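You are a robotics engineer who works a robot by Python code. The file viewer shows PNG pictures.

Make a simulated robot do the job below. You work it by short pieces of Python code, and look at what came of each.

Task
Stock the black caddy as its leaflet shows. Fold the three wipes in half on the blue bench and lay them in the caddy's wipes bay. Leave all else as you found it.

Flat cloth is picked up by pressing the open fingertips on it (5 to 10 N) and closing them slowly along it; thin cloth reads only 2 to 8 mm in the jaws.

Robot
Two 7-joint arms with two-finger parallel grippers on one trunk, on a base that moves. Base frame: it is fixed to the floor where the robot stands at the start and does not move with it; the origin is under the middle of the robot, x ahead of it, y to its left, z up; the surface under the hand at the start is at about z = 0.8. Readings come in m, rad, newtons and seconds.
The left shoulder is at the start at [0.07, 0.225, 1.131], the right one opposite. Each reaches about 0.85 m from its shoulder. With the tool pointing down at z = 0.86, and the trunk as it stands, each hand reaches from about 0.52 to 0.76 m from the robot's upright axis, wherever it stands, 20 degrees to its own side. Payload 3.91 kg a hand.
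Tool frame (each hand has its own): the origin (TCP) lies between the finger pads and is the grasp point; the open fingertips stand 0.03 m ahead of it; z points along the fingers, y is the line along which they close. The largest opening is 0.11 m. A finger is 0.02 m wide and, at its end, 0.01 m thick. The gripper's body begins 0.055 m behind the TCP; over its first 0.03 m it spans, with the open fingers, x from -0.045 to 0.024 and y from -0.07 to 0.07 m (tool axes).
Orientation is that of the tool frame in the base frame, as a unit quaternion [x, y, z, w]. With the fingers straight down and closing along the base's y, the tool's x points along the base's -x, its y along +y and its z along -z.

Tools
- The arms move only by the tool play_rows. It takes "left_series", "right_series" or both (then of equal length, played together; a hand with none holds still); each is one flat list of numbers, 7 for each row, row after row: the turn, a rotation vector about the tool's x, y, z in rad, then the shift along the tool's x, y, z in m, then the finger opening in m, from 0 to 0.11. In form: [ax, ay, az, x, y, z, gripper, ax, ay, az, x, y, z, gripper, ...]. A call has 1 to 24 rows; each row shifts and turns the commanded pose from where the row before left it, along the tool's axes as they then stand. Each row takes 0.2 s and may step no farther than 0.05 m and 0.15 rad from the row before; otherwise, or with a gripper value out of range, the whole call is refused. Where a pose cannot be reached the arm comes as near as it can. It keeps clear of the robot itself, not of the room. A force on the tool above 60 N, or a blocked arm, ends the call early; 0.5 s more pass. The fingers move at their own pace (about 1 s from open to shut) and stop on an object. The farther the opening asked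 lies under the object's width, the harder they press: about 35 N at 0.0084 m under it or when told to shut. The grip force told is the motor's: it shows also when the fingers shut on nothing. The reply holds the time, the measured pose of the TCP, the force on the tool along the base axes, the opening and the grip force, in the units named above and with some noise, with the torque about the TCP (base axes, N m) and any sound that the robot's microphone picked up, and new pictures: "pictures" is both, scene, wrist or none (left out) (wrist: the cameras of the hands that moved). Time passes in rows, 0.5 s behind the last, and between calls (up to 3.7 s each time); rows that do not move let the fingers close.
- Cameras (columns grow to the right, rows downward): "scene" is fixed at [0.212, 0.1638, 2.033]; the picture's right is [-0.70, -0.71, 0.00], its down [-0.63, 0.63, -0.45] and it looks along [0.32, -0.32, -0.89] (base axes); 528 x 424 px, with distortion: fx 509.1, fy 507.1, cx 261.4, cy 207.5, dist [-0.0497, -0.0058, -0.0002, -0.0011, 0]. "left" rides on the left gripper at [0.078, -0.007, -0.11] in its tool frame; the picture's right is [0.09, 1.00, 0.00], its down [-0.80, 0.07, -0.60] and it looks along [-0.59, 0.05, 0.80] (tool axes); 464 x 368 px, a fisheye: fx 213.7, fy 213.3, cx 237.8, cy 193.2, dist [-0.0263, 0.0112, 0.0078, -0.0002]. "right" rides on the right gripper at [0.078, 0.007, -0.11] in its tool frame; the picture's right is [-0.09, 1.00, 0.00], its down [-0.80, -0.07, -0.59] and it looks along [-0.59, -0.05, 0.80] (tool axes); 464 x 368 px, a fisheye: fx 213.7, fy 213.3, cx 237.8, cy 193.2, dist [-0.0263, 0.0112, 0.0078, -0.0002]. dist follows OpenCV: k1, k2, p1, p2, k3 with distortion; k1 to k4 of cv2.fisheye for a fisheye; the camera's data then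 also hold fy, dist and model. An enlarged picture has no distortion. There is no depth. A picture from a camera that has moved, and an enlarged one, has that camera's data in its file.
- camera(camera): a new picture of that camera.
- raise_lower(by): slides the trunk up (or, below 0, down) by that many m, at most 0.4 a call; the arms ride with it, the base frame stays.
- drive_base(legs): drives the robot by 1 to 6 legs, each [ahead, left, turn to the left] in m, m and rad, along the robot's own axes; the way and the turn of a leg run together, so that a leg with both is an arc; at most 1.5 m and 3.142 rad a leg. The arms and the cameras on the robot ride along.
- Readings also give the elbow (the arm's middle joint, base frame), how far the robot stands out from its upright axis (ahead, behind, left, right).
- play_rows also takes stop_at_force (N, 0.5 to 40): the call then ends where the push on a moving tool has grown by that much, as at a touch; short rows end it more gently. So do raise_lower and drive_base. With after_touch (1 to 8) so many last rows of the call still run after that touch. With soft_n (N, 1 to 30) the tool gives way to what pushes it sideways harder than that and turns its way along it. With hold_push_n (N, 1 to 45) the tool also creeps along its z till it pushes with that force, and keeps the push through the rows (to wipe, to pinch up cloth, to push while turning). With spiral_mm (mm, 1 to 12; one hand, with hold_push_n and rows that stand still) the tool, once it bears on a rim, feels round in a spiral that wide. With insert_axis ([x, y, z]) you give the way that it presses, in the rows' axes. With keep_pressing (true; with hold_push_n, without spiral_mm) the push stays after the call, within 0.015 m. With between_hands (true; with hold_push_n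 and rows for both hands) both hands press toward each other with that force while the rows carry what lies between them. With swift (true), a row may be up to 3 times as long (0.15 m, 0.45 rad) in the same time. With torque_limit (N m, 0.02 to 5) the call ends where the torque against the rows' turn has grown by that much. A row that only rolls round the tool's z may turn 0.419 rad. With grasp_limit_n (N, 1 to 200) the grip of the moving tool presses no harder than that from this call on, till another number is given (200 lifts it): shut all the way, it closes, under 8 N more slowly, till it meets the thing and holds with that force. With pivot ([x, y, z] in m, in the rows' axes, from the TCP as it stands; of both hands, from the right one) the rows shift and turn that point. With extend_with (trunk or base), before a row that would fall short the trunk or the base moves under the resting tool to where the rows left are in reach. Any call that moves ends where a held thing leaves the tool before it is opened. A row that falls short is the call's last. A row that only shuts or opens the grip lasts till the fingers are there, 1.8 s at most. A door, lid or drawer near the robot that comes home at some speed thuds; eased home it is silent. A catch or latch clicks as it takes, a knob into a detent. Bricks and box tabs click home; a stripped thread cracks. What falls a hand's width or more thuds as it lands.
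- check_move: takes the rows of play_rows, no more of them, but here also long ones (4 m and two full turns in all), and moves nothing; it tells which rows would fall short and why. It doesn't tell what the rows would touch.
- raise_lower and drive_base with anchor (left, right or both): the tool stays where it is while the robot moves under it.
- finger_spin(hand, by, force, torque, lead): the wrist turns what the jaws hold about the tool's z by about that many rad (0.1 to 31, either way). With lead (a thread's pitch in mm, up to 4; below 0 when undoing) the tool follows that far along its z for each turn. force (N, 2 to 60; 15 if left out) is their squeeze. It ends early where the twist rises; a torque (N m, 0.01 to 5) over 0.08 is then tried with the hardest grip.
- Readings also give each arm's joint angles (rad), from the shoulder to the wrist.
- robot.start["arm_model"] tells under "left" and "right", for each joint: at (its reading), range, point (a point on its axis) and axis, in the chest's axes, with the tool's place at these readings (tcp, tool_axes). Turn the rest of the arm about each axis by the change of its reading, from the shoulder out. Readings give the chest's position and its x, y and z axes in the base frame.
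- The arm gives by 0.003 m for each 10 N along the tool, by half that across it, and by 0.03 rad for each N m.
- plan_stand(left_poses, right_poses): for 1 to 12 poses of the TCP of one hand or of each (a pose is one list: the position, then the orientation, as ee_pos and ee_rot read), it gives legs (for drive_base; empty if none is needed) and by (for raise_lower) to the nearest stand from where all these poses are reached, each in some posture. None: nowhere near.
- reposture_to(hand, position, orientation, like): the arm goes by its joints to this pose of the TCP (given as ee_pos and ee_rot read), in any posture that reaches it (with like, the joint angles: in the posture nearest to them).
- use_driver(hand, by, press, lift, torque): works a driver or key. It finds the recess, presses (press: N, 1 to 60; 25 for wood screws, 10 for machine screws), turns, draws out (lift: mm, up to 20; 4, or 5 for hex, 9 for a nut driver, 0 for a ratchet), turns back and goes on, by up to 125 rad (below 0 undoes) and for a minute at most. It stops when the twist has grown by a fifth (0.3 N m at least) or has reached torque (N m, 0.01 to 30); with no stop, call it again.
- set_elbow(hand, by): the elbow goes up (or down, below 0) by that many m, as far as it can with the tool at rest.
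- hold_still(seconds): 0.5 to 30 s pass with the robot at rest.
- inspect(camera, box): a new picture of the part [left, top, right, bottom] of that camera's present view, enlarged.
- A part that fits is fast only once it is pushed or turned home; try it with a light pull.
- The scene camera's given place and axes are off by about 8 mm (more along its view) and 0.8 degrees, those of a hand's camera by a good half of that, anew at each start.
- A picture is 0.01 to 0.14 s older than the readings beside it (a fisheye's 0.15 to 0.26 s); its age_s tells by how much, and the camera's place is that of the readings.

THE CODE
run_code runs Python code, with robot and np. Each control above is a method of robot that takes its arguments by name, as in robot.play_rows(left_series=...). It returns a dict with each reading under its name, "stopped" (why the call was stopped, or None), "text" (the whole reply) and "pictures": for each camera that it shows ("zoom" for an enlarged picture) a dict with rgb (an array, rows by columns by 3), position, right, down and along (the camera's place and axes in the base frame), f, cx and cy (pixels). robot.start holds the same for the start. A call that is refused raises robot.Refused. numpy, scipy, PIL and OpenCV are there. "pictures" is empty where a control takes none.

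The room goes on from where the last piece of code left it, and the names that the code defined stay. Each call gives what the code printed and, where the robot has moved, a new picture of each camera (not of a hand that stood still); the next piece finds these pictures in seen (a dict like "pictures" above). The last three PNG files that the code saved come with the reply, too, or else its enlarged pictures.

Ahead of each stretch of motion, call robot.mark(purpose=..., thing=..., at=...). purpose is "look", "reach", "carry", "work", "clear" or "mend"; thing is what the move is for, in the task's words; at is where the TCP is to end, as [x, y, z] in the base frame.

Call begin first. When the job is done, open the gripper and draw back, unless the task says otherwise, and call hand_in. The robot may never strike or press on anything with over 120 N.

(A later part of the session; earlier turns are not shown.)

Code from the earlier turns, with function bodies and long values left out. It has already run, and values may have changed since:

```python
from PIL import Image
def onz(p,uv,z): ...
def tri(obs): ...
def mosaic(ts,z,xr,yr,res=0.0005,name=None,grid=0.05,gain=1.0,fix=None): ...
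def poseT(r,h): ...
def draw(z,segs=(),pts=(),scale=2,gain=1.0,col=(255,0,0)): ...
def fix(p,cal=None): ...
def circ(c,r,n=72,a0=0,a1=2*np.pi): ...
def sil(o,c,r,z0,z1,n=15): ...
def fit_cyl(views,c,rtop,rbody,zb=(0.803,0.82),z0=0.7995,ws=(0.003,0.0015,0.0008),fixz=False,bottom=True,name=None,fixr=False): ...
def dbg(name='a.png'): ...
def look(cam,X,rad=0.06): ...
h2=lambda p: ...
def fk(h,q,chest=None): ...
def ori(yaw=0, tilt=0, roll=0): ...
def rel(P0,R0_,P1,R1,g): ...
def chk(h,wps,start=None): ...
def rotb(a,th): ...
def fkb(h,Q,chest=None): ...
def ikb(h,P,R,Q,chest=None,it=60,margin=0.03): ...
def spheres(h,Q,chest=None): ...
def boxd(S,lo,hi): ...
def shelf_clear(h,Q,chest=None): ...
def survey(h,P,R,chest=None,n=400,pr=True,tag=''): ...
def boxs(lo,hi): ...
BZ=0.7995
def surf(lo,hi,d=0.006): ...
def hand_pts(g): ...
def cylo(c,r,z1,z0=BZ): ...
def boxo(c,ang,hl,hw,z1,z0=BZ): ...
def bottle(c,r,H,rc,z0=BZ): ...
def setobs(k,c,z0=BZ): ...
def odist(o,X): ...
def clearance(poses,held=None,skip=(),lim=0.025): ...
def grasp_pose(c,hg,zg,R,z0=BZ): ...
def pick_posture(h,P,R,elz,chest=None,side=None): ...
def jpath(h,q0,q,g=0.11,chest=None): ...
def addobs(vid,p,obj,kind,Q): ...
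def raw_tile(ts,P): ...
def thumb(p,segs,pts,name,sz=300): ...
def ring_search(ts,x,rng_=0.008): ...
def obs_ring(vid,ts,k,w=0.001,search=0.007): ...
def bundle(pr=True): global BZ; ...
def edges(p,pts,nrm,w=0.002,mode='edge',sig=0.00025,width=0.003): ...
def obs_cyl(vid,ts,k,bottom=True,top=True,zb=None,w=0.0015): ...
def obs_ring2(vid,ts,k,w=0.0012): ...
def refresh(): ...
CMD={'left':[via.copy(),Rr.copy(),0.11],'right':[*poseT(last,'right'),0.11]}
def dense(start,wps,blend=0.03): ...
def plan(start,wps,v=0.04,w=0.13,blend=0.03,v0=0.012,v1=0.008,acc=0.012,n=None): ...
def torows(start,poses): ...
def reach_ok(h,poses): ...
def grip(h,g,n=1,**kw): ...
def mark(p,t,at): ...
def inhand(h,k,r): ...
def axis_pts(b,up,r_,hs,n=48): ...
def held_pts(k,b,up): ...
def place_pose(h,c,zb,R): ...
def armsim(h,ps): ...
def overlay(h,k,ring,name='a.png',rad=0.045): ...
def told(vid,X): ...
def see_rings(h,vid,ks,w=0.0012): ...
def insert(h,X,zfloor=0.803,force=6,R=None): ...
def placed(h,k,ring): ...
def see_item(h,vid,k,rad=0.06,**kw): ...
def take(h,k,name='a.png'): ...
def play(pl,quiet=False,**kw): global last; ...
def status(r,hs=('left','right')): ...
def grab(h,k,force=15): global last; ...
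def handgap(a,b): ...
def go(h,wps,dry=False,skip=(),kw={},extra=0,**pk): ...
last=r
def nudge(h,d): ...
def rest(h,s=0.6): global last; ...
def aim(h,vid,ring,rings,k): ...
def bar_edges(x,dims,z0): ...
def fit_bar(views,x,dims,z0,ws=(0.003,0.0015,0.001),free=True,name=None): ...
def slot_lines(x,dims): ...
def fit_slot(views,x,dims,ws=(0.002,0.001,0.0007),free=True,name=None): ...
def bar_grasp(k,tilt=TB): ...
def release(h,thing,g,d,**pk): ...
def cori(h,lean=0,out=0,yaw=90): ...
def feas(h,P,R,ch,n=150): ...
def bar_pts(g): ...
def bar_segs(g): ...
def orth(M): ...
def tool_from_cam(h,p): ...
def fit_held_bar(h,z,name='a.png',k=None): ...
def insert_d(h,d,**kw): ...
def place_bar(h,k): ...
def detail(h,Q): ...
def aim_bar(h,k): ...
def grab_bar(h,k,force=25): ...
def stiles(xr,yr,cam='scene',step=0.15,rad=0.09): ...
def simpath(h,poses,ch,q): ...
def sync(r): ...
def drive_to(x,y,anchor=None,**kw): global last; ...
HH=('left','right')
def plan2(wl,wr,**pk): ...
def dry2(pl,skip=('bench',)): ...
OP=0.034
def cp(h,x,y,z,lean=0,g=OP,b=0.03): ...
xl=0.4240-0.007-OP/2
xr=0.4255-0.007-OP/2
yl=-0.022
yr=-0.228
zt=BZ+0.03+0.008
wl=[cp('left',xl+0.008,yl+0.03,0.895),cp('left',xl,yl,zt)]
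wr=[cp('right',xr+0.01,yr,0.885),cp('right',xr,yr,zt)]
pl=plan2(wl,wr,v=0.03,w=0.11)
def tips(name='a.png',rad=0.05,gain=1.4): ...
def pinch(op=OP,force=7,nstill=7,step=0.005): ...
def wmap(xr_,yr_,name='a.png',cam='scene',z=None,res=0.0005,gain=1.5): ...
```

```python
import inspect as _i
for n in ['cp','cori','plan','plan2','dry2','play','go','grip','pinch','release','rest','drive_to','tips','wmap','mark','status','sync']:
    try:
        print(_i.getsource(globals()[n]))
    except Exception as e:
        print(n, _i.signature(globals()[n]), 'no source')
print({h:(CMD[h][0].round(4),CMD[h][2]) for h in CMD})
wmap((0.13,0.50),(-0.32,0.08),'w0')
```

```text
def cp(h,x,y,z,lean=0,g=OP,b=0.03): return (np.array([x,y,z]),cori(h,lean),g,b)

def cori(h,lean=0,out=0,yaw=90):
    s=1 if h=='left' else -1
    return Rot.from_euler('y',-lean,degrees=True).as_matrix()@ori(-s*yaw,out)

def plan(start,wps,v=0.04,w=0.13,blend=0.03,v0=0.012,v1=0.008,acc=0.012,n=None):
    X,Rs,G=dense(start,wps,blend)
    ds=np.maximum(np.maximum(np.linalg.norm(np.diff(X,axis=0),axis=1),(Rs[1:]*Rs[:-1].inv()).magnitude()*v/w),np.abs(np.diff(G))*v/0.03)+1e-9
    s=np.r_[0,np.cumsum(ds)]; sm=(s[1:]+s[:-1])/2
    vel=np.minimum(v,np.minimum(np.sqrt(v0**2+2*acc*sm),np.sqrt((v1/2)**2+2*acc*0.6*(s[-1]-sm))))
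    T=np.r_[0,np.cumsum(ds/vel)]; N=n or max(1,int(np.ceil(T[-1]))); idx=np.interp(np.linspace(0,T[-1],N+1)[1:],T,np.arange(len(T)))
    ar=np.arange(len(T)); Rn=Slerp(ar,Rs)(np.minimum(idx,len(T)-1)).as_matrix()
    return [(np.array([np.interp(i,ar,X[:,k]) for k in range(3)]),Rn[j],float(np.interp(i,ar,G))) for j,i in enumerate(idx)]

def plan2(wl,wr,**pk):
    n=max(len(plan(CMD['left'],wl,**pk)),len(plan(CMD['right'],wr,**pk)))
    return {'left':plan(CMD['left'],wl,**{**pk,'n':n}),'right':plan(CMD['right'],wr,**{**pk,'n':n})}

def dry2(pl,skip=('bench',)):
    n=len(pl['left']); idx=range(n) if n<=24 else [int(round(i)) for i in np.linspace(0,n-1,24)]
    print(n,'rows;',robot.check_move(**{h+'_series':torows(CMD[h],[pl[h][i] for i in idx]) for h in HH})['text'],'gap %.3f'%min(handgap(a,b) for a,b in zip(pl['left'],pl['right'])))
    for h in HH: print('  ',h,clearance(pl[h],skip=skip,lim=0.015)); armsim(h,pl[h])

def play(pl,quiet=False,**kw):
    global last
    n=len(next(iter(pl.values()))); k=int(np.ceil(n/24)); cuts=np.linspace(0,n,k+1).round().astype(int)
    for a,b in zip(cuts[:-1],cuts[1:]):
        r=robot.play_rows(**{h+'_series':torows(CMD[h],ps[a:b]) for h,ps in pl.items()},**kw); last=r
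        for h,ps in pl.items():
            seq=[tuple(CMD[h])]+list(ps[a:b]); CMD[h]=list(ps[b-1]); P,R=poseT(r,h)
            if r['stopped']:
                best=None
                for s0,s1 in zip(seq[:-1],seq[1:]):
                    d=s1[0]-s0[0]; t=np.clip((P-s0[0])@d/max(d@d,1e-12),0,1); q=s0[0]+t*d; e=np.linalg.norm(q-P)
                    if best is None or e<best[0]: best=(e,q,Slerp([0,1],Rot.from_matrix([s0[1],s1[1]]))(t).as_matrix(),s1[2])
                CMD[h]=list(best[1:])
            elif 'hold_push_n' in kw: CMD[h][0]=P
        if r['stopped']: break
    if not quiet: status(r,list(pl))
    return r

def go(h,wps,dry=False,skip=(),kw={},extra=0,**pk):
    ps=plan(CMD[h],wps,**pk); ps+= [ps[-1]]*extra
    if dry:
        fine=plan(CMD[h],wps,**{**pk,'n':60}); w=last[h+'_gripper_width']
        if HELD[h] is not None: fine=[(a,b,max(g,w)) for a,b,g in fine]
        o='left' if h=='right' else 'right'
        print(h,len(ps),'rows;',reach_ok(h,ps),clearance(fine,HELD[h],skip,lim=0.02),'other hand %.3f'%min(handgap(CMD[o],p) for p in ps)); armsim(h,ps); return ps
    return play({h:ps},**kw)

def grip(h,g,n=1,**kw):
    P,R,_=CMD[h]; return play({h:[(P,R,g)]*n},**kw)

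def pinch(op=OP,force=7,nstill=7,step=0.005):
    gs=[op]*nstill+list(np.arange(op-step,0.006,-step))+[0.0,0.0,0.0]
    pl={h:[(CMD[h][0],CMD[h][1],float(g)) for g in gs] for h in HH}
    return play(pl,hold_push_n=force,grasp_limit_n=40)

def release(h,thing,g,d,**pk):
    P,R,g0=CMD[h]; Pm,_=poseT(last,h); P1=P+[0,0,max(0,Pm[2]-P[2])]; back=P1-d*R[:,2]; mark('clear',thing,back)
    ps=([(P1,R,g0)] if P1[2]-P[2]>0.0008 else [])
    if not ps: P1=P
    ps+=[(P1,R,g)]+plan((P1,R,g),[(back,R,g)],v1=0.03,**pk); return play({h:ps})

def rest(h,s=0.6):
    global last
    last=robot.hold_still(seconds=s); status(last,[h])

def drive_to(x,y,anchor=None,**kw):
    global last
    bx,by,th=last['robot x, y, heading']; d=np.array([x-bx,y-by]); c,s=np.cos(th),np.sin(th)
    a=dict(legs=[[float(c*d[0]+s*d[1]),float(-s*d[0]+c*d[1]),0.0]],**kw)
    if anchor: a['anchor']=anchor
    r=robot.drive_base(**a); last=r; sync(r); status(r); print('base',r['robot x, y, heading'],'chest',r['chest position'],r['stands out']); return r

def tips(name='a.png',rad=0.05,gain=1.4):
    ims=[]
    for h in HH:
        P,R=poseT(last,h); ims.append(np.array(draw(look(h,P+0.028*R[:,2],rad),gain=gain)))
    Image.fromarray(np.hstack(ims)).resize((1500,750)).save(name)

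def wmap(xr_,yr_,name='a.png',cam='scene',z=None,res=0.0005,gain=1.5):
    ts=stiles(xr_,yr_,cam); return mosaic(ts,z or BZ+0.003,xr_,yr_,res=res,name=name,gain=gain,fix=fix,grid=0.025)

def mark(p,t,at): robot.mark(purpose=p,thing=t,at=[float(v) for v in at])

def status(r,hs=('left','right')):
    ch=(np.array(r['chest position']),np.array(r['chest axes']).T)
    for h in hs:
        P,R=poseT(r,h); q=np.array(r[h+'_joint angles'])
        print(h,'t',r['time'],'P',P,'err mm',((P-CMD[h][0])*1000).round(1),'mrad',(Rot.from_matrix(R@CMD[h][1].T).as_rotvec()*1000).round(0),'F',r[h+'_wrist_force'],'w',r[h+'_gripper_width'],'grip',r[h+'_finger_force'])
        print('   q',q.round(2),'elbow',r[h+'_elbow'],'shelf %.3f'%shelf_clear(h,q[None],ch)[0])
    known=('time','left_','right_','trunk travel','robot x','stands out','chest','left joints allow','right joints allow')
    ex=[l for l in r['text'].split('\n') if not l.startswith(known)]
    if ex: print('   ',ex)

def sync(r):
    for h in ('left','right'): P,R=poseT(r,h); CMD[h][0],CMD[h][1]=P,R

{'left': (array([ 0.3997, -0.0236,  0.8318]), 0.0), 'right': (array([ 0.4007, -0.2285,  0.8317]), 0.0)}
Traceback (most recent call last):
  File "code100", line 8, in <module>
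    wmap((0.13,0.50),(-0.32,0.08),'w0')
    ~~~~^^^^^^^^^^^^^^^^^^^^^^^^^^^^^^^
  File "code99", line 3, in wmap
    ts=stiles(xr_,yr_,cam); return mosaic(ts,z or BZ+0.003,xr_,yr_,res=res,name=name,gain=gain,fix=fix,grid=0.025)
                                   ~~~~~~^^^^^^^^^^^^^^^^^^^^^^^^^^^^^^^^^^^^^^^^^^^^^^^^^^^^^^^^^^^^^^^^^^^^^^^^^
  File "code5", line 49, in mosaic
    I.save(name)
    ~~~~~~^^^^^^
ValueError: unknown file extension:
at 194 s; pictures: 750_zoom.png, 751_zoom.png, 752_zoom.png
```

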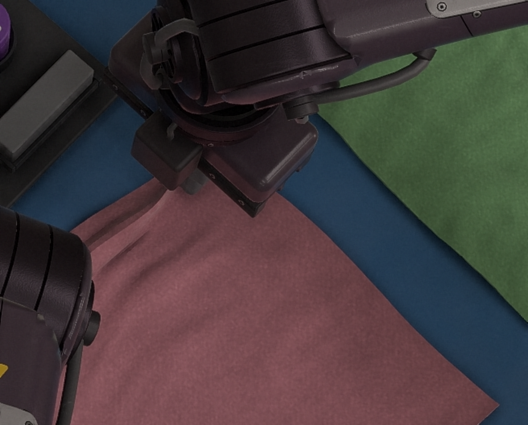

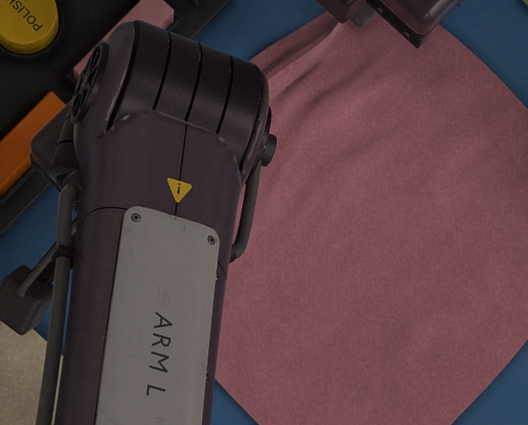

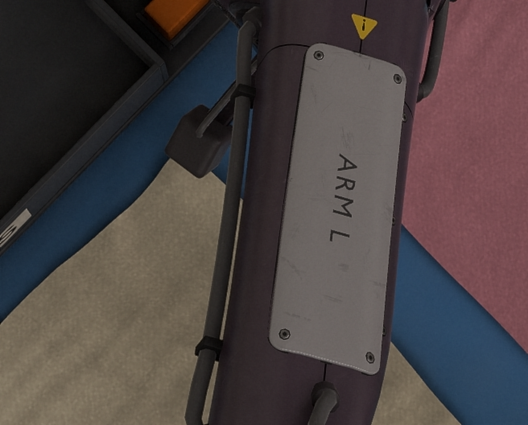

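```python
wmap((0.13,0.50),(-0.32,0.08),'w0.png')
tips('t0.png')
def fold_wps(h,xe,ye=None,zt=0.062,ze=0.839,lean=0):
    P=CMD[h][0]; y=P[1]; ye=y if ye is None else ye; xm=(P[0]+xe)/2; z0=BZ+0.03
    return [cp(h,P[0]-0.004,y,z0+0.018,0,0,0.015),cp(h,xm+0.012,(y+ye)/2,z0+zt+0.012,lean*0.5,0,0.04),cp(h,xe+0.012,ye,z0+0.028,lean,0,0.02),cp(h,xe,ye,ze,lean,0,0.0)]
for lean in (0,15,25):
    pl=plan2(fold_wps('left',0.228,lean=lean),fold_wps('right',0.231,lean=lean),v=0.025,acc=0.006)
    dry2(pl)
for p in pl['left']: print(p[0].round(3))
```

```text
12 rows; every row is in reach gap 0.111
   left {}
   sim: shelf 0.196 err 0.0 end q [ 1.83  0.55 -1.95  2.1  -1.25  0.07  1.52] elbow z min 1.19
   right {}
   sim: shelf 0.201 err 0.0 end q [ 1.85  0.57 -1.98  2.1  -1.23  0.08  1.49] elbow z min 1.2
12 rows; every row is in reach gap 0.111
   left {}
   sim: shelf 0.196 err 0.0 end q [ 1.86  0.54 -2.    2.26 -1.23 -0.24  1.68] elbow z min 1.19
   right {}
   sim: shelf 0.201 err 0.0 end q [ 1.88  0.57 -2.03  2.26 -1.2  -0.24  1.64] elbow z min 1.2
12 rows; every row is in reach gap 0.111
   left {}
   sim: shelf 0.196 err 0.0 end q [ 1.87  0.48 -2.05  2.34 -1.25 -0.46  1.82] elbow z min 1.19
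   right {}
   sim: shelf 0.201 err 0.0 end q [ 1.89  0.52 -2.07  2.34 -1.22 -0.46  1.77] elbow z min 1.2
[ 0.396 -0.024  0.846]
[ 0.382 -0.024  0.86 ]
[ 0.363 -0.024  0.876]
[ 0.343 -0.024  0.889]
[ 0.319 -0.024  0.894]
[ 0.295 -0.024  0.888]
[ 0.275 -0.024  0.878]
[ 0.258 -0.024  0.869]
[ 0.245 -0.024  0.86 ]
[ 0.236 -0.024  0.852]
[ 0.231 -0.024  0.844]
[ 0.228 -0.024  0.839]
at 194 s; pictures: scene, w0.png, t0.png
```

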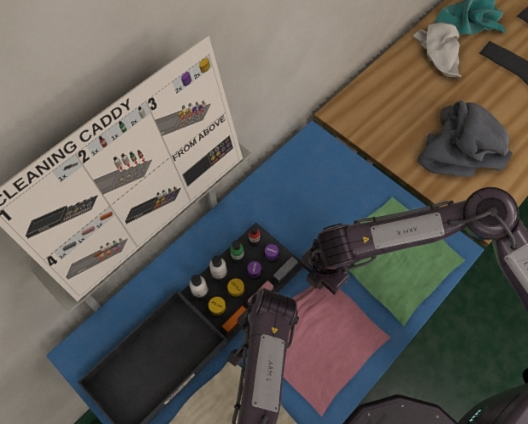

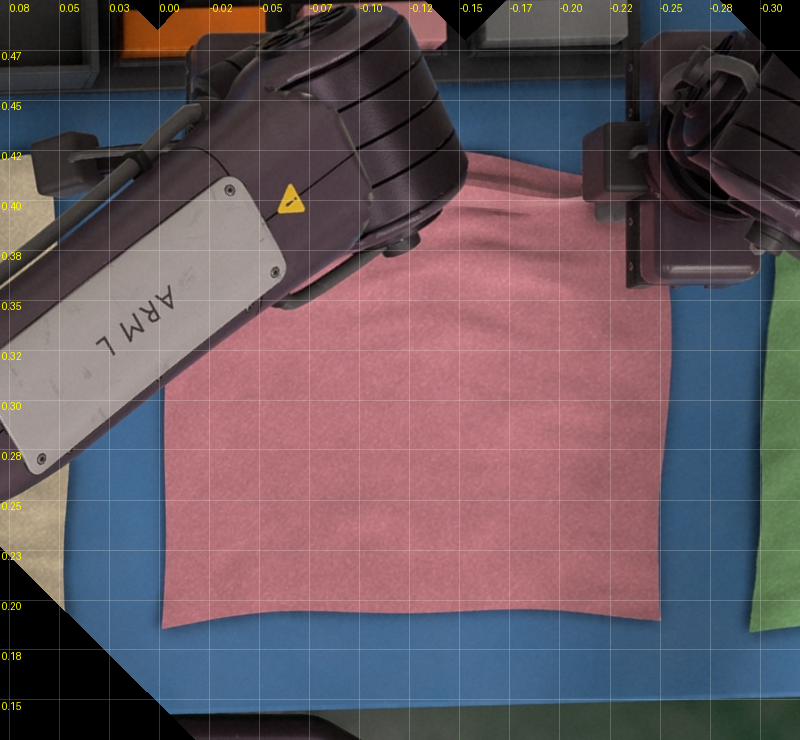

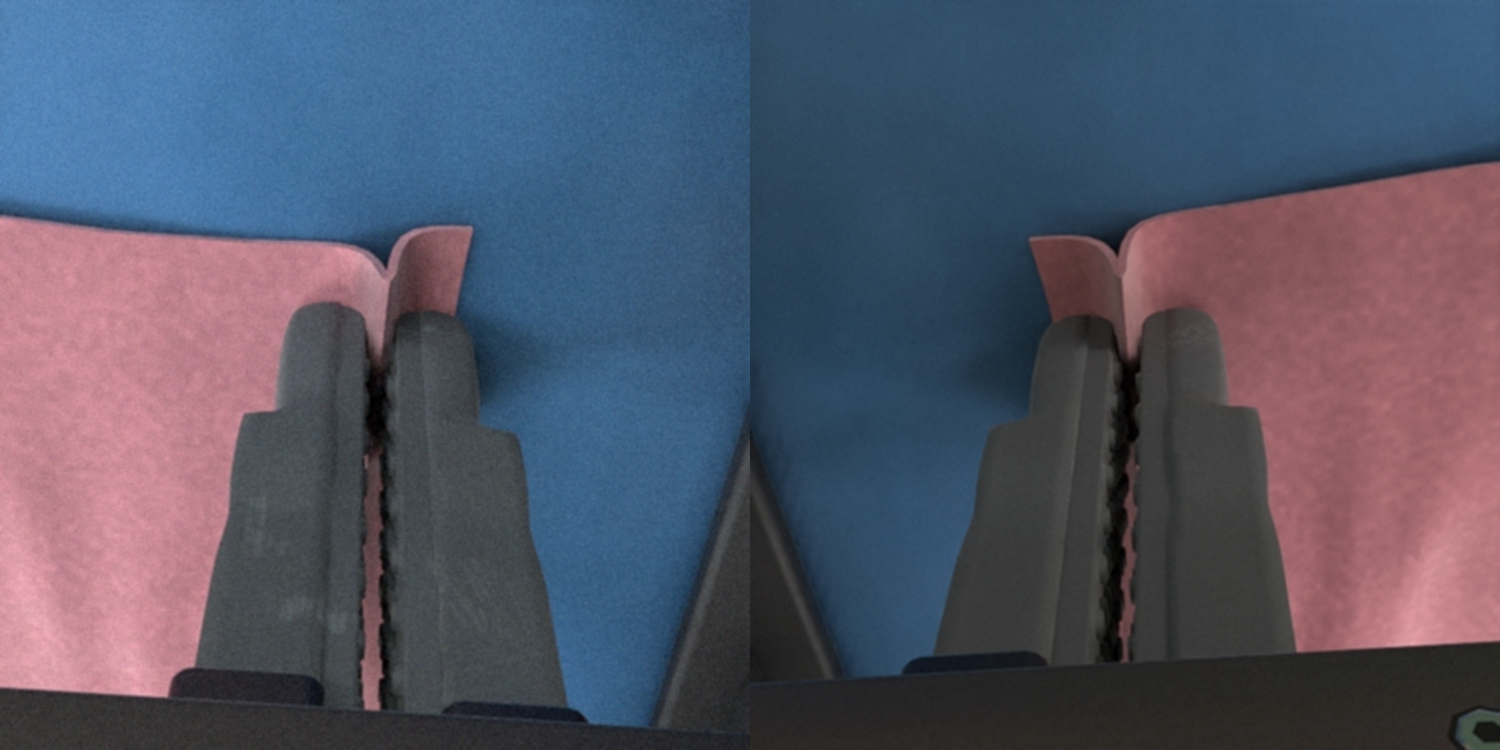

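```python
def tp(h,x,y,z,lean=0,g=0.0,b=0.03):
    R=cori(h,lean); return (np.array([x,y,z])-0.03*R[:,2],R,g,b)
def fold_wps(h,xe,ye=None,zt=0.074,ze=0.810,lean=25):
    P=CMD[h][0]; y=P[1]; ye=y if ye is None else ye; xm=(P[0]+xe)/2; z0=BZ
    return [tp(h,P[0]-0.004,y,z0+0.018,0,0,0.015),tp(h,xm+0.008,(y+ye)/2,z0+zt,lean*0.55,0,0.04),tp(h,xe+0.012,ye,z0+0.028,lean,0,0.02),tp(h,xe,ye,ze,lean,0,0.0)]
pl=plan2(fold_wps('left',0.226,-0.023),fold_wps('right',0.230,-0.2285),v=0.022,acc=0.005)
dry2(pl)
for p in pl['left']: print((p[0]+0.03*p[1][:,2]).round(3))
mark('work','pink wipe',pl['left'][-1][0])
r=play(pl); rest('left')
wmap((0.13,0.50),(-0.32,0.08),'w0.png'); tips('t0.png',rad=0.07)
```

```text
14 rows; every row is in reach gap 0.111
   left {}
   sim: shelf 0.195 err 0.0 end q [ 1.86  0.46 -2.05  2.38 -1.28 -0.47  1.88] elbow z min 1.19
   right {}
   sim: shelf 0.2 err 0.0 end q [ 1.88  0.5  -2.08  2.38 -1.24 -0.48  1.83] elbow z min 1.2
[ 0.396 -0.024  0.815]
[ 0.384 -0.024  0.828]
[ 0.368 -0.023  0.839]
[ 0.352 -0.023  0.851]
[ 0.335 -0.023  0.861]
[ 0.316 -0.023  0.865]
[ 0.297 -0.023  0.861]
[ 0.28  -0.023  0.852]
[ 0.264 -0.023  0.843]
[ 0.251 -0.023  0.836]
[ 0.24  -0.023  0.829]
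[ 0.233 -0.023  0.821]
[ 0.229 -0.023  0.814]
[ 0.226 -0.023  0.81 ]
left t 197.3 P [ 0.2132 -0.0227  0.8342] err mm [-0.1  0.3 -3. ] mrad [0. 2. 4.] F [0.3, -2.4, 0.3] w 0.0024 grip 14.0
   q [ 1.86  0.46 -2.05  2.39 -1.28 -0.49  1.89] elbow [0.192, 0.219, 1.2] shelf 0.378
right t 197.3 P [ 0.2173 -0.2288  0.8344] err mm [-0.  -0.3 -2.8] mrad [-2.  2.  4.] F [0.8, -0.8, 1.4] w 0.0024 grip 19.0
   q [ 1.88  0.48 -2.07  2.38 -1.25 -0.48  1.85] elbow [0.186, -0.472, 1.205] shelf 0.440
left t 197.9 P [ 0.2131 -0.0228  0.8343] err mm [-0.2  0.2 -2.9] mrad [0. 2. 4.] F [0.2, -2.3, 0.1] w 0.0024 grip 13.3
   q [ 1.86  0.46 -2.05  2.39 -1.28 -0.48  1.89] elbow [0.192, 0.219, 1.201] shelf 0.378
at 198 s; pictures: scene, right, left, w0.png, t0.png
```

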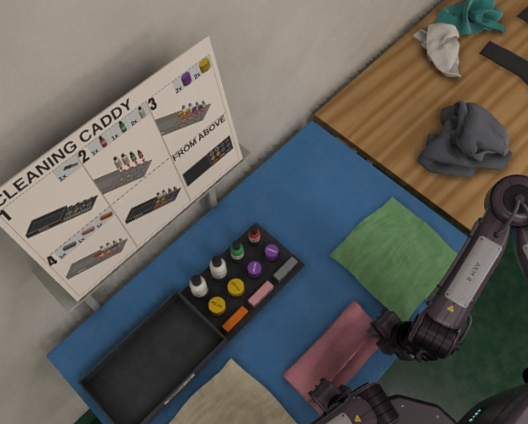

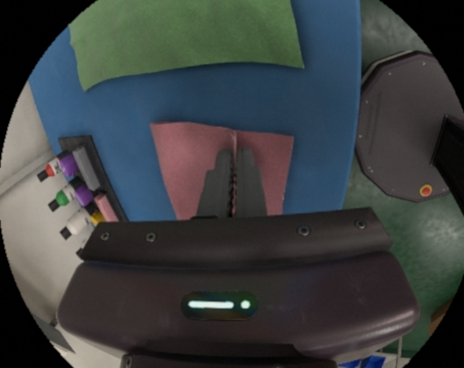

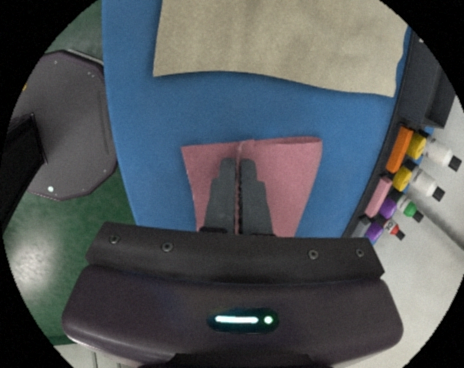

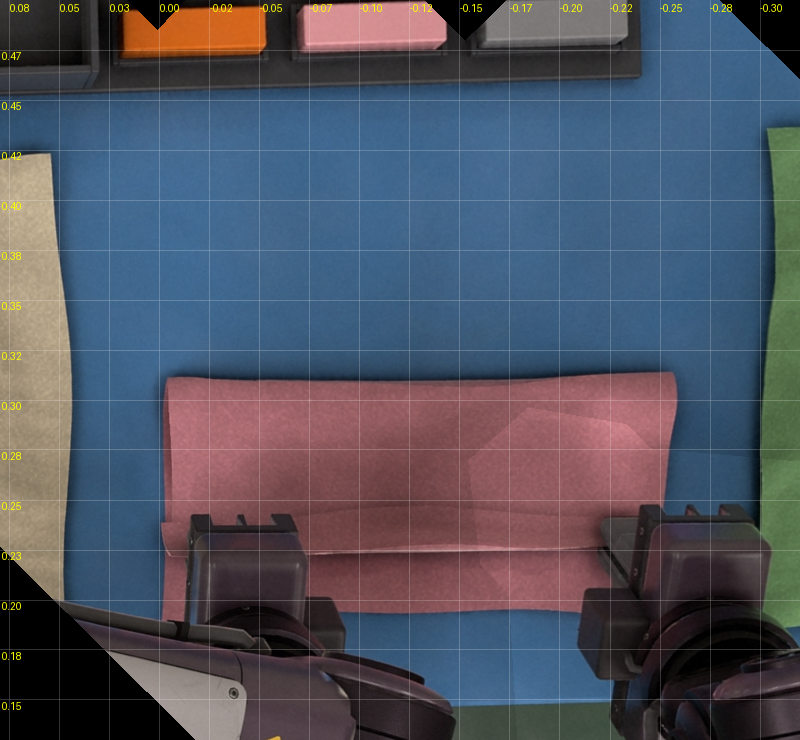

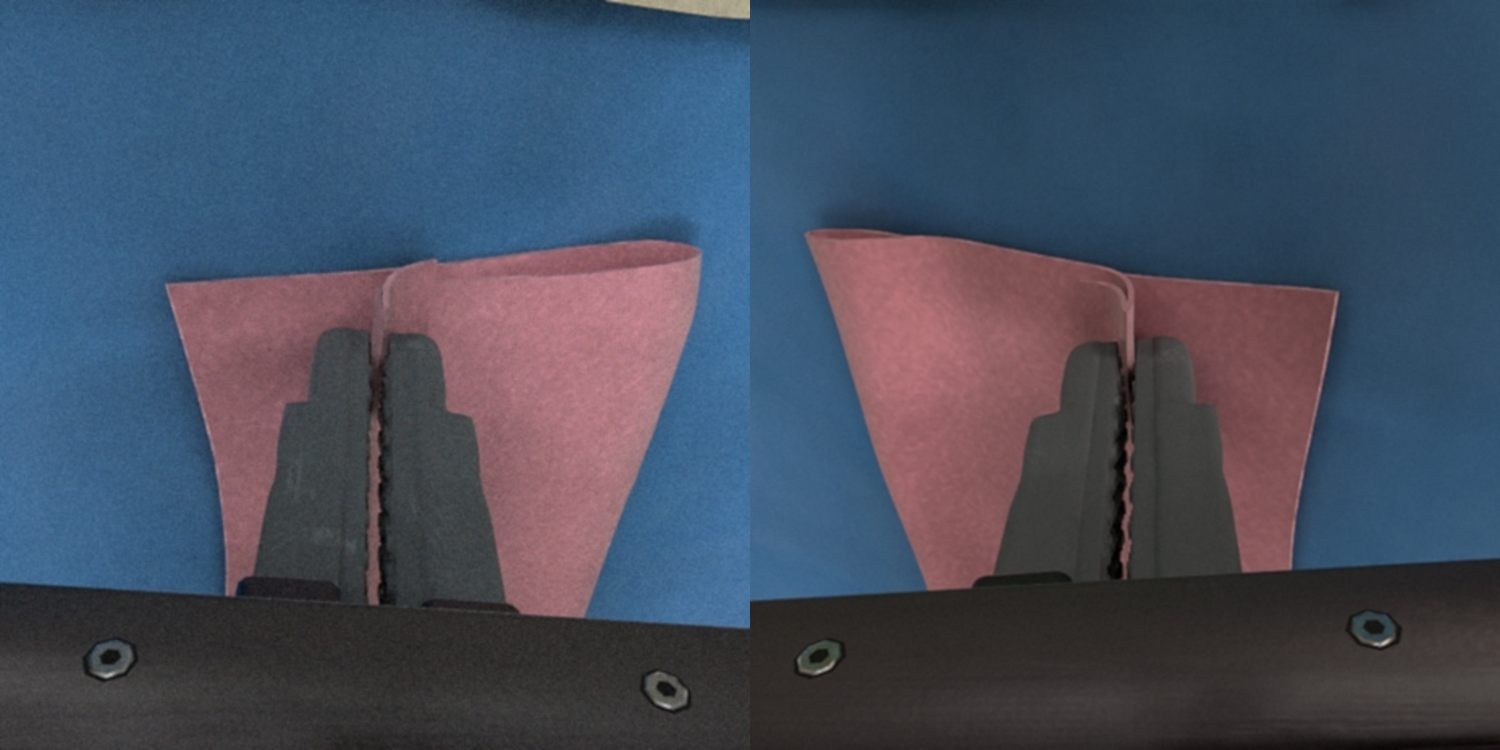

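```python
for h in HH: CMD[h][0]=CMD[h][0]+np.array([0,0,-0.0029])
def tipof(h): return CMD[h][0]+0.03*CMD[h][1][:,2]
def unfold_rows(h,g=0.022):
    T=tipof(h); x,y,z=T
    s=[tp(h,x,y,z+0.002,25,0.012)[:3],tp(h,x,y,z+0.004,25,g)[:3],tp(h,x,y,z+0.006,24,g)[:3]]
    return s+plan(s[-1],[tp(h,x-0.022,y,z+0.012,17,g,0.012),tp(h,x-0.022,y,z+0.05,8,g,0.0)],v=0.02,v0=0.008,acc=0.006,n=6)
pl={h:unfold_rows(h) for h in HH}
dry2(pl)
for p in pl['left']: print((p[0]+0.03*p[1][:,2]).round(3),p[2])
mark('clear','pink wipe',pl['left'][-1][0])
r=play(pl); rest('left')
wmap((0.13,0.50),(-0.32,0.08),'w0.png')
def tipsX(X,name='t0.png',rad=0.08,gain=1.4):
    ims=[np.array(draw(look(h,np.array(X[h]),rad),gain=gain)) for h in HH]
    Image.fromarray(np.hstack(ims)).resize((1500,750)).save(name)
tipsX({'left':(0.25,-0.02,0.803),'right':(0.25,-0.23,0.803)})
```

```text
9 rows; every row is in reach gap 0.112
   left {}
   sim: shelf 0.378 err 0.0 end q [ 1.96  0.58 -1.88  2.33 -1.31  0.04  1.72] elbow z min 1.2
   right {}
   sim: shelf 0.41 err 0.0 end q [ 1.99  0.61 -1.92  2.33 -1.28  0.04  1.68] elbow z min 1.21
[ 0.226 -0.023  0.809] 0.012
[ 0.226 -0.023  0.811] 0.022
[ 0.226 -0.023  0.813] 0.022
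[ 0.216 -0.023  0.816] 0.022
[ 0.205 -0.023  0.824] 0.022
[ 0.204 -0.023  0.836] 0.022
[ 0.204 -0.023  0.845] 0.022
[ 0.204 -0.023  0.852] 0.022
[ 0.204 -0.023  0.857] 0.022
left t 200.2 P [ 0.1998 -0.0228  0.8865] err mm [-0.   0.2 -0.3] mrad [1. 5. 2.] F [0.9, -1.2, -1.4] w 0.0224 grip 0.0
   q [ 2.03  0.57 -1.94  2.35 -1.24  0.06  1.74] elbow [0.162, 0.248, 1.241] shelf 0.407
right t 200.2 P [ 0.2039 -0.2286  0.8869] err mm [ 0.1 -0.1  0.1] mrad [-0.  1.  1.] F [-0.9, 0.9, -2.1] w 0.0224 grip 0.0
   q [ 2.05  0.58 -1.97  2.34 -1.23  0.06  1.71] elbow [0.156, -0.499, 1.245] shelf 0.415
left t 200.8 P [ 0.1997 -0.0229  0.8863] err mm [-0.1  0.1 -0.5] mrad [-0.  4.  1.] F [0.9, -1.1, -1.4] w 0.0224 grip 0.0
   q [ 2.03  0.57 -1.95  2.35 -1.24  0.06  1.74] elbow [0.162, 0.248, 1.241] shelf 0.407
at 201 s; pictures: scene, right, left, w0.png, t0.png
```

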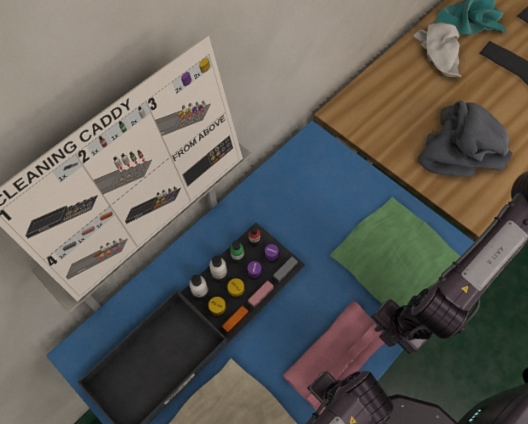

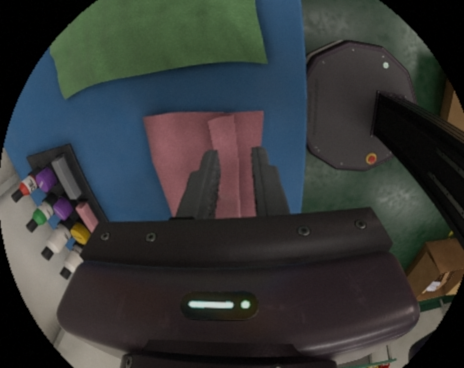

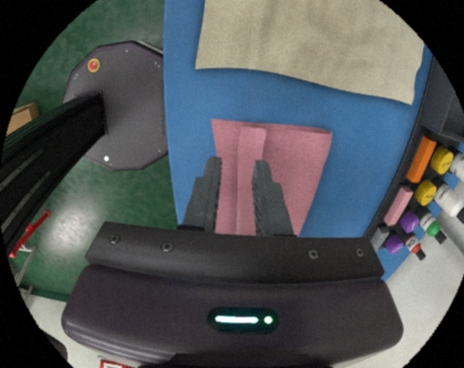

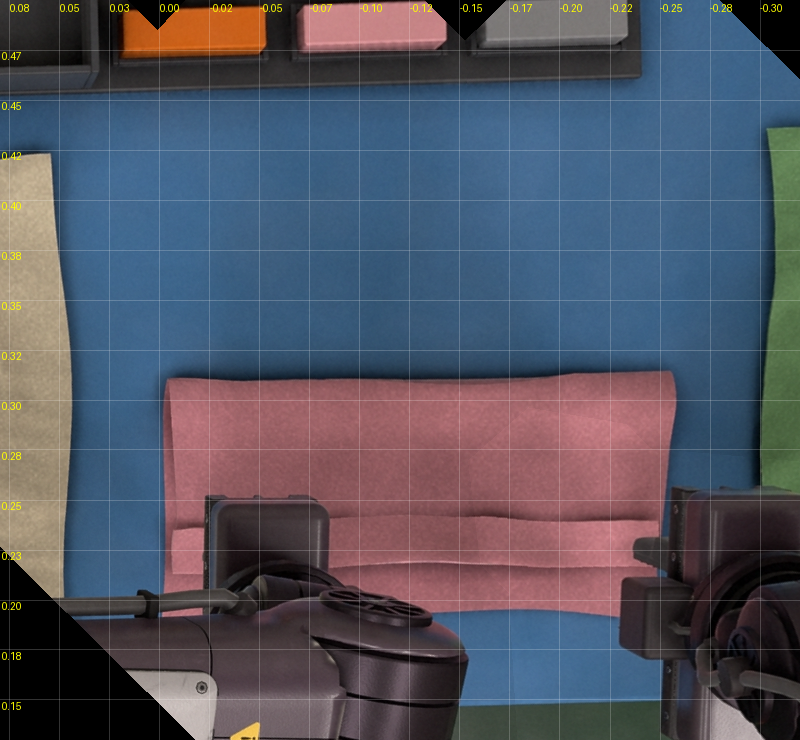

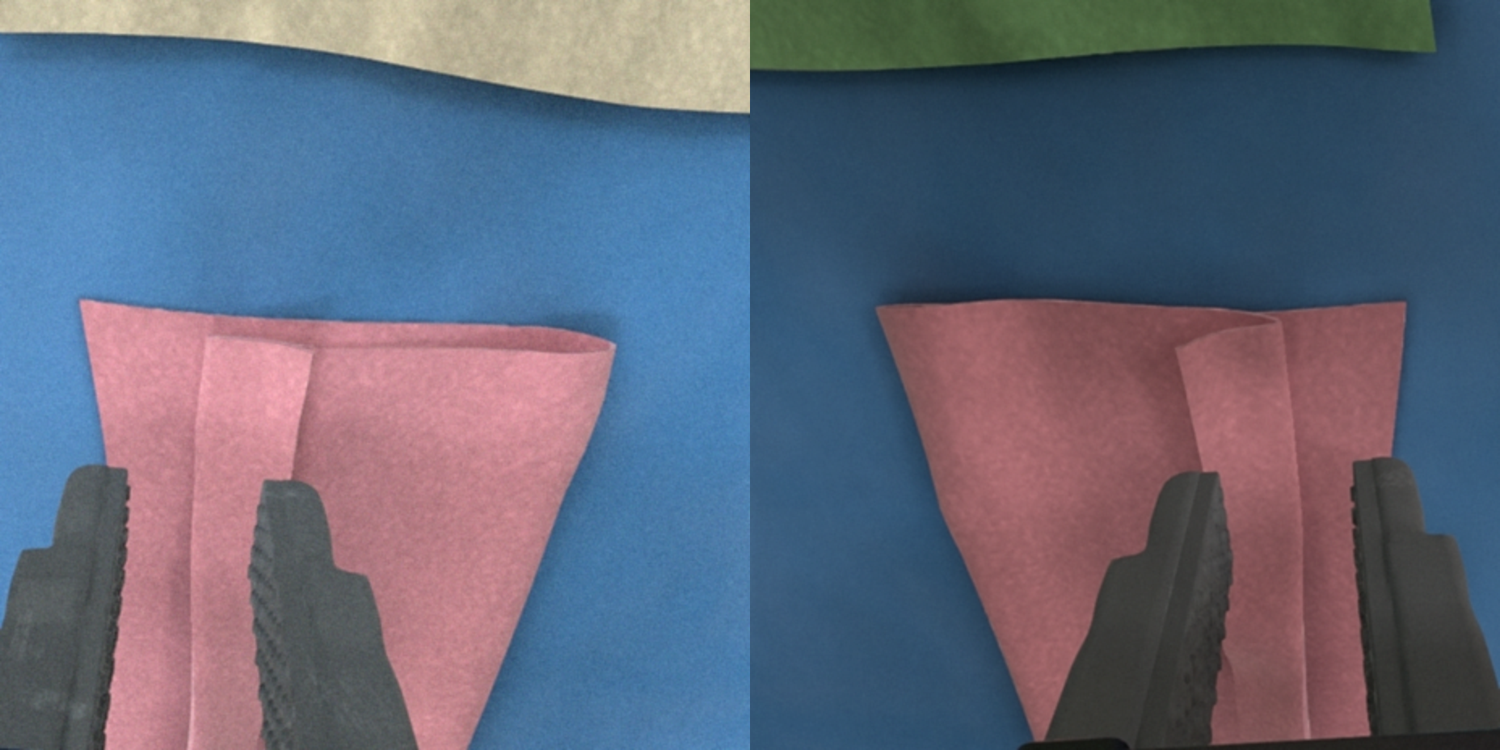

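```python
ims=[]
LK={'left':look('left',np.array([0.226,-0.01,0.806]),0.04),'right':look('right',np.array([0.226,-0.245,0.806]),0.04),'scene':look('scene',np.array([0.226,-0.01,0.806]),0.04)}
for k,v in LK.items():
    I=draw(v,gain=1.5); print(k,I.size,v['rgb'].shape); I.save(f'h_{k}.png')
```

```text
left (928, 928) (464, 464, 3)
right (928, 928) (464, 464, 3)
scene (1056, 850) (425, 528, 3)
at 201 s; pictures: h_left.png, h_right.png, h_scene.png
```

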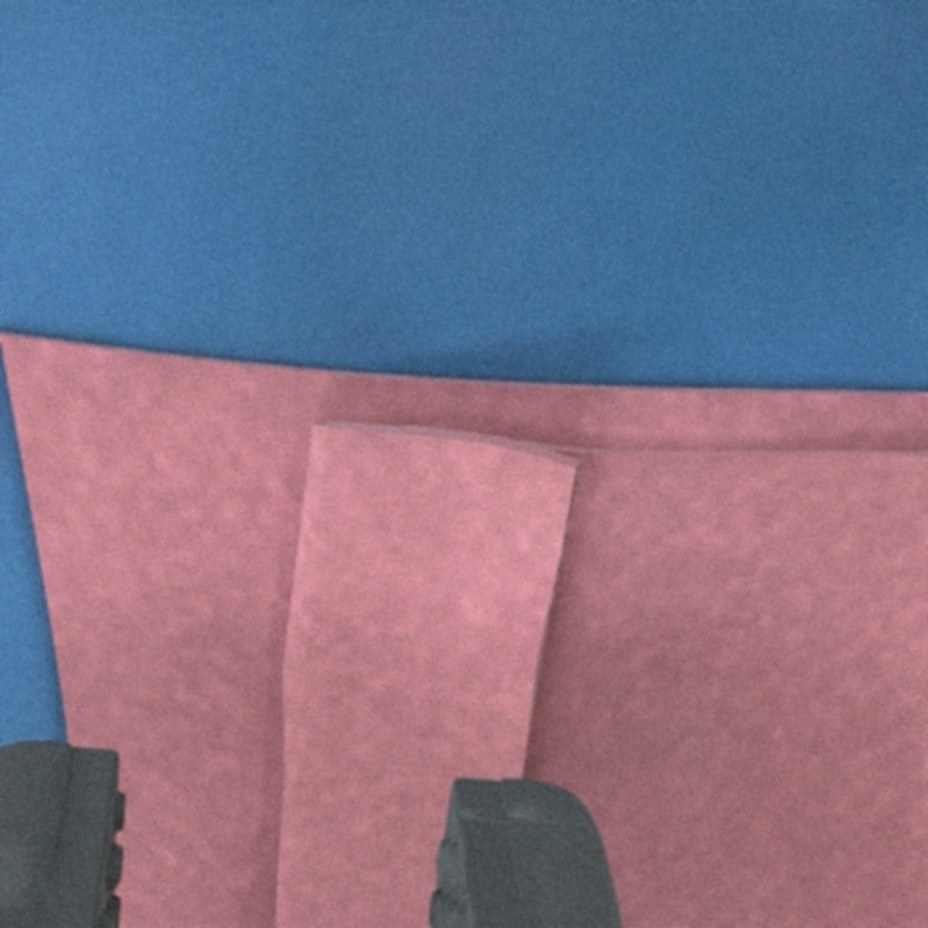

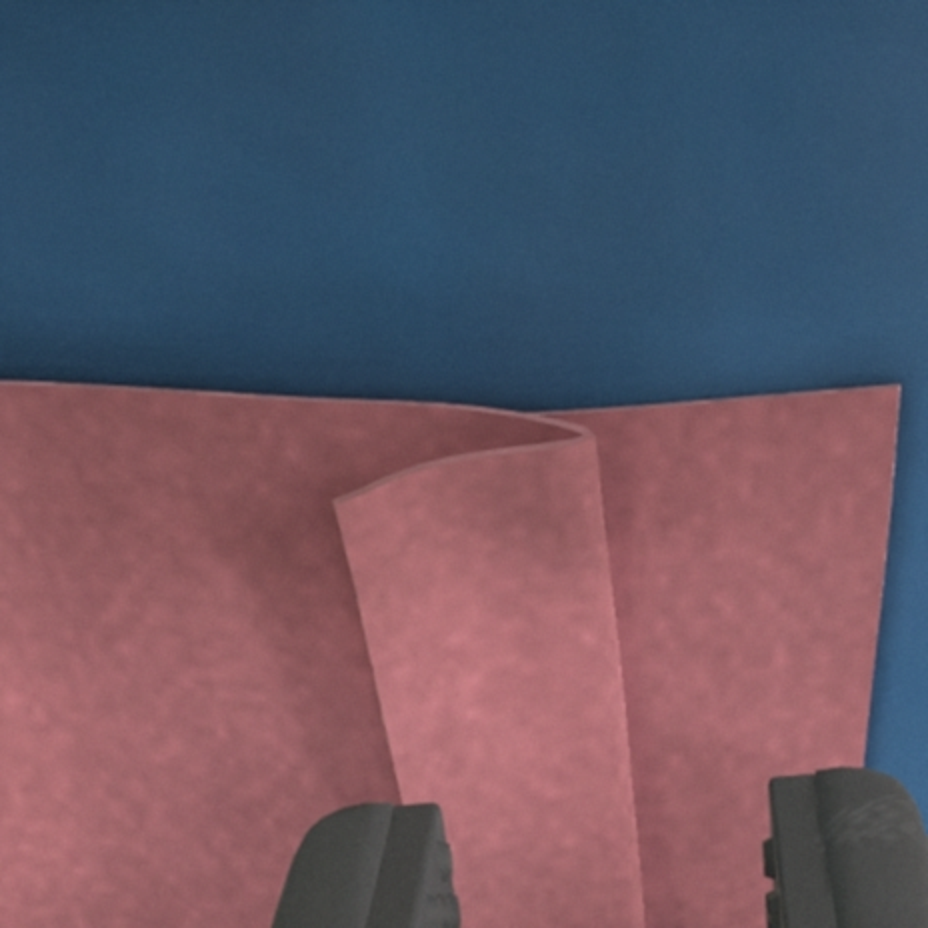

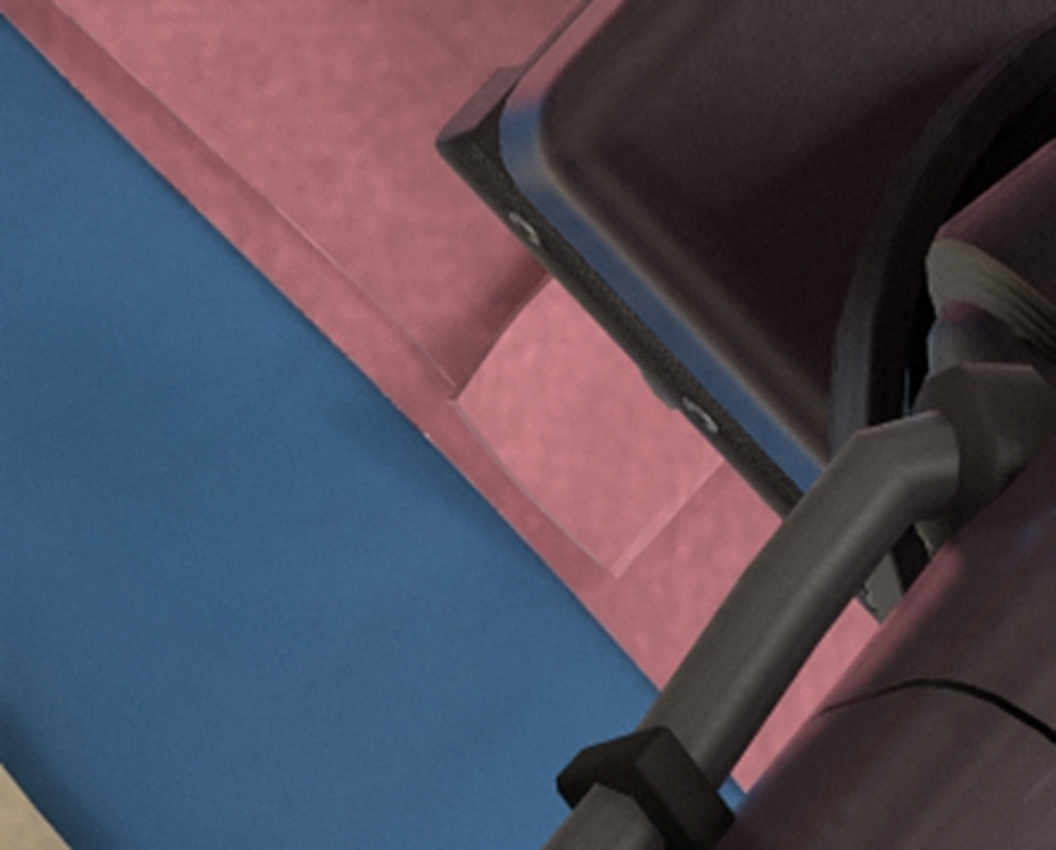

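```python
L,S,Rr=fix(LK['left']),fix(LK['scene']),fix(LK['right'])
f=lambda u,v:((u+0.5)/2-0.5,(v+0.5)/2-0.5)
print('crease',tri([(L,f(313,425)),(S,f(617,578))]))
print('hem corner',tri([(L,f(577,465)),(S,f(453,400))]))
print(L['position'],Rr['position'])
for z in (0.803,0.808,0.813):
    print(z,'R crease',onz(Rr,[f(595,435)],z).round(4),'R hem',onz(Rr,[f(333,500),f(400,800)],z).round(4),'R near',onz(Rr,[f(900,385)],z).round(4))
    print(z,'L',onz(L,[f(313,425),f(577,465),f(527,770),f(0,333)],z).round(4))
wmap((0.17,0.27),(-0.27,0.02),'w0.png',res=0.0002,z=0.807)
```

```text
crease (array([ 0.213 , -0.0067,  0.8003]), [array([ 0.7, -0.6]), array([0.9, 0. ])])
hem corner (array([ 0.2349, -0.0056,  0.8115]), [array([ 0., -0.]), array([ 0., -0.])])
[0.1784 0.0568 0.9913] [ 0.1796 -0.3013  0.9922]
0.803 R crease [[ 0.2156 -0.2484  0.803 ]] R hem [[ 0.2411 -0.2435  0.803 ]
 [ 0.2394 -0.2129  0.803 ]] R near [[ 0.1881 -0.2515  0.803 ]]
0.803 L [[ 0.2124 -0.006   0.803 ]
 [ 0.2375 -0.0086  0.803 ]
 [ 0.2378 -0.04    0.803 ]
 [ 0.1844  0.0008  0.803 ]]
0.808 R crease [[ 0.2146 -0.2498  0.808 ]] R hem [[ 0.2395 -0.245   0.808 ]
 [ 0.2378 -0.2152  0.808 ]] R near [[ 0.1879 -0.2528  0.808 ]]
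0.808 L [[ 0.2115 -0.0043  0.808 ]
 [ 0.236  -0.0068  0.808 ]
 [ 0.2363 -0.0375  0.808 ]
 [ 0.1842  0.0023  0.808 ]]
0.813 R crease [[ 0.2137 -0.2512  0.813 ]] R hem [[ 0.2379 -0.2465  0.813 ]
 [ 0.2363 -0.2176  0.813 ]] R near [[ 0.1877 -0.2541  0.813 ]]
0.813 L [[ 0.2106 -0.0026  0.813 ]
 [ 0.2344 -0.0051  0.813 ]
 [ 0.2347 -0.0349  0.813 ]
 [ 0.1841  0.0038  0.813 ]]
at 201 s; pictures: w0.png
```

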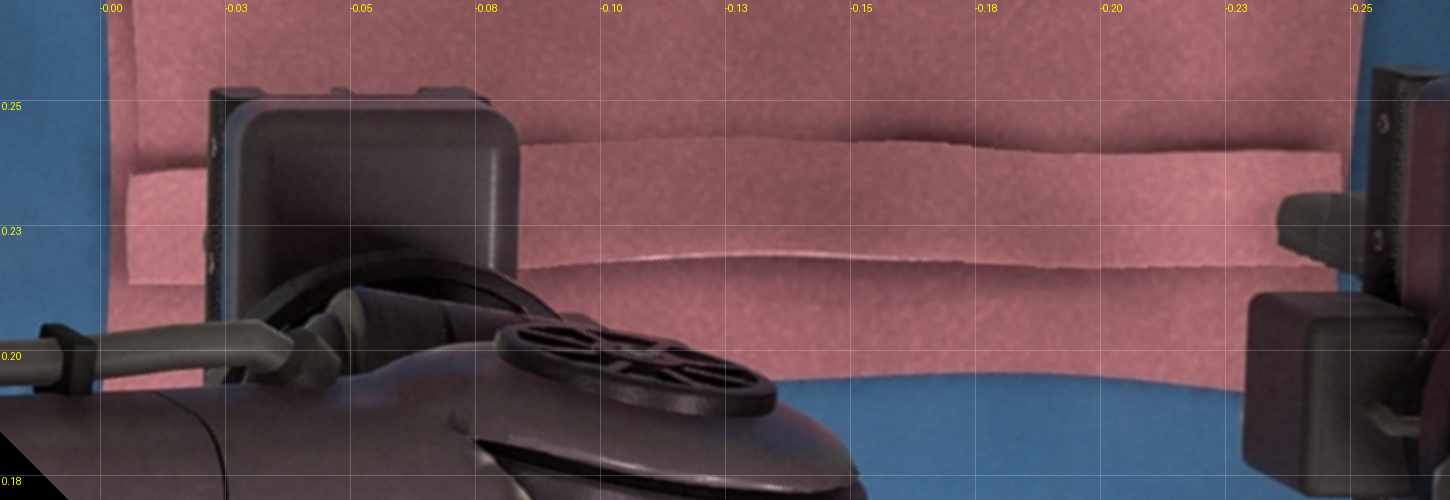

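```python
GS=0.05
def op_(h,xp,y,z,g=GS,b=0.006,lean=0):   # outer pad's tip edge at xp
    return tp(h,xp-g/2,y,z,lean,g,b)
def sweep_wps(h,y,xh,xc):
    return [op_(h,xh+0.012,y,0.835,b=0.015),op_(h,xh+0.011,y,0.8068,b=0.003),op_(h,xh-0.003,y,0.8068,b=0.004),op_(h,xc+0.011,y,0.812),op_(h,xc-0.002,y,0.8145),op_(h,xc-0.018,y,0.811),op_(h,xc-0.027,y,0.810,b=0.003)]
ys={'left':-0.045,'right':-0.187}
pa=plan2(sweep_wps('left',ys['left'],0.238,0.215)[:2],sweep_wps('right',ys['right'],0.241,0.217)[:2],v=0.025,acc=0.006,v1=0.008)
pl={}
for h,xh,xc,yf,xf in (('left',0.238,0.215,-0.027,0.311),('right',0.241,0.217,-0.232,0.314)):
    a=pa[h]; b=plan(a[-1],sweep_wps(h,ys[h],xh,xc)[2:],v=0.008,v0=0.006,v1=0.012,n=10)
    c=plan(b[-1],[op_(h,xc-0.028,ys[h],0.845,b=0.025),tp(h,xf-0.004,yf,0.85,0,0.03,0.02),tp(h,xf-0.004,yf,0.835,0,0.03,0)],v=0.035,n=8)
    pl[h]=a+b+c
dry2(pl)
for p in pl['left']: print((p[0]+0.03*p[1][:,2]+[p[2]/2,0,0]).round(3),round(p[2],3))
```

```text
24 rows; every row is in reach gap 0.048
   left {}
   sim: shelf 0.281 err 0.0 end q [ 1.94  0.45 -2.04  1.83 -1.2   0.25  1.35] elbow z min 1.21
   right {}
   sim: shelf 0.283 err 0.0 end q [ 1.96  0.48 -2.07  1.83 -1.18  0.25  1.31] elbow z min 1.21
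[ 0.226 -0.03   0.85 ] 0.031
[ 0.24  -0.039  0.841] 0.042
[ 0.249 -0.044  0.83 ] 0.05
[ 0.249 -0.045  0.82 ] 0.05
[ 0.249 -0.045  0.812] 0.05
[ 0.249 -0.045  0.807] 0.05
[ 0.243 -0.045  0.807] 0.05
[ 0.237 -0.045  0.807] 0.05
[ 0.231 -0.045  0.809] 0.05
[ 0.225 -0.045  0.812] 0.05
[ 0.219 -0.045  0.813] 0.05
[ 0.213 -0.045  0.814] 0.05
[ 0.206 -0.045  0.813] 0.05
[ 0.2   -0.045  0.812] 0.05
[ 0.194 -0.045  0.811] 0.05
[ 0.188 -0.045  0.81 ] 0.05
[ 0.188 -0.045  0.827] 0.05
[ 0.204 -0.043  0.845] 0.047
[ 0.236 -0.038  0.847] 0.043
[ 0.267 -0.034  0.848] 0.038
[ 0.293 -0.031  0.849] 0.034
[ 0.312 -0.028  0.849] 0.031
[ 0.322 -0.027  0.842] 0.03
[ 0.322 -0.027  0.835] 0.03
at 201 s; pictures: scene
```

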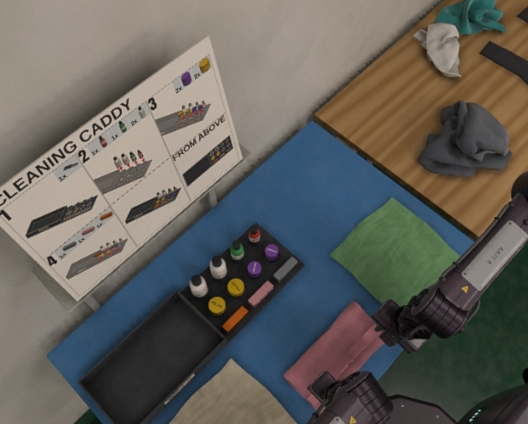

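```python
mark('work','pink wipe',pl['left'][15][0])
r=play({h:pl[h][:16] for h in HH})
wmap((0.13,0.35),(-0.30,0.05),'w0.png',res=0.0003)
tipsX({'left':(0.23,-0.03,0.803),'right':(0.23,-0.21,0.803)})
```

```text
left t 204.5 P [ 0.163  -0.0446  0.8395] err mm [ 0.   0.4 -0.5] mrad [3. 0. 3.] F [1.1, -0.6, 0.6] w 0.0504 grip 0.1
   q [ 1.89  0.46 -1.97  2.3  -1.2   0.04  1.79] elbow [0.189, 0.219, 1.209] shelf 0.381
right t 204.5 P [ 0.1647 -0.1873  0.8397] err mm [-0.3 -0.3 -0.3] mrad [-1. -1.  3.] F [0.3, -1.3, 1.0] w 0.0496 grip 0.1
   q [ 1.89  0.41 -1.97  2.27 -1.18  0.06  1.81] elbow [0.193, -0.45, 1.213] shelf 0.417
at 204 s; pictures: scene, right, left, w0.png, t0.png
```

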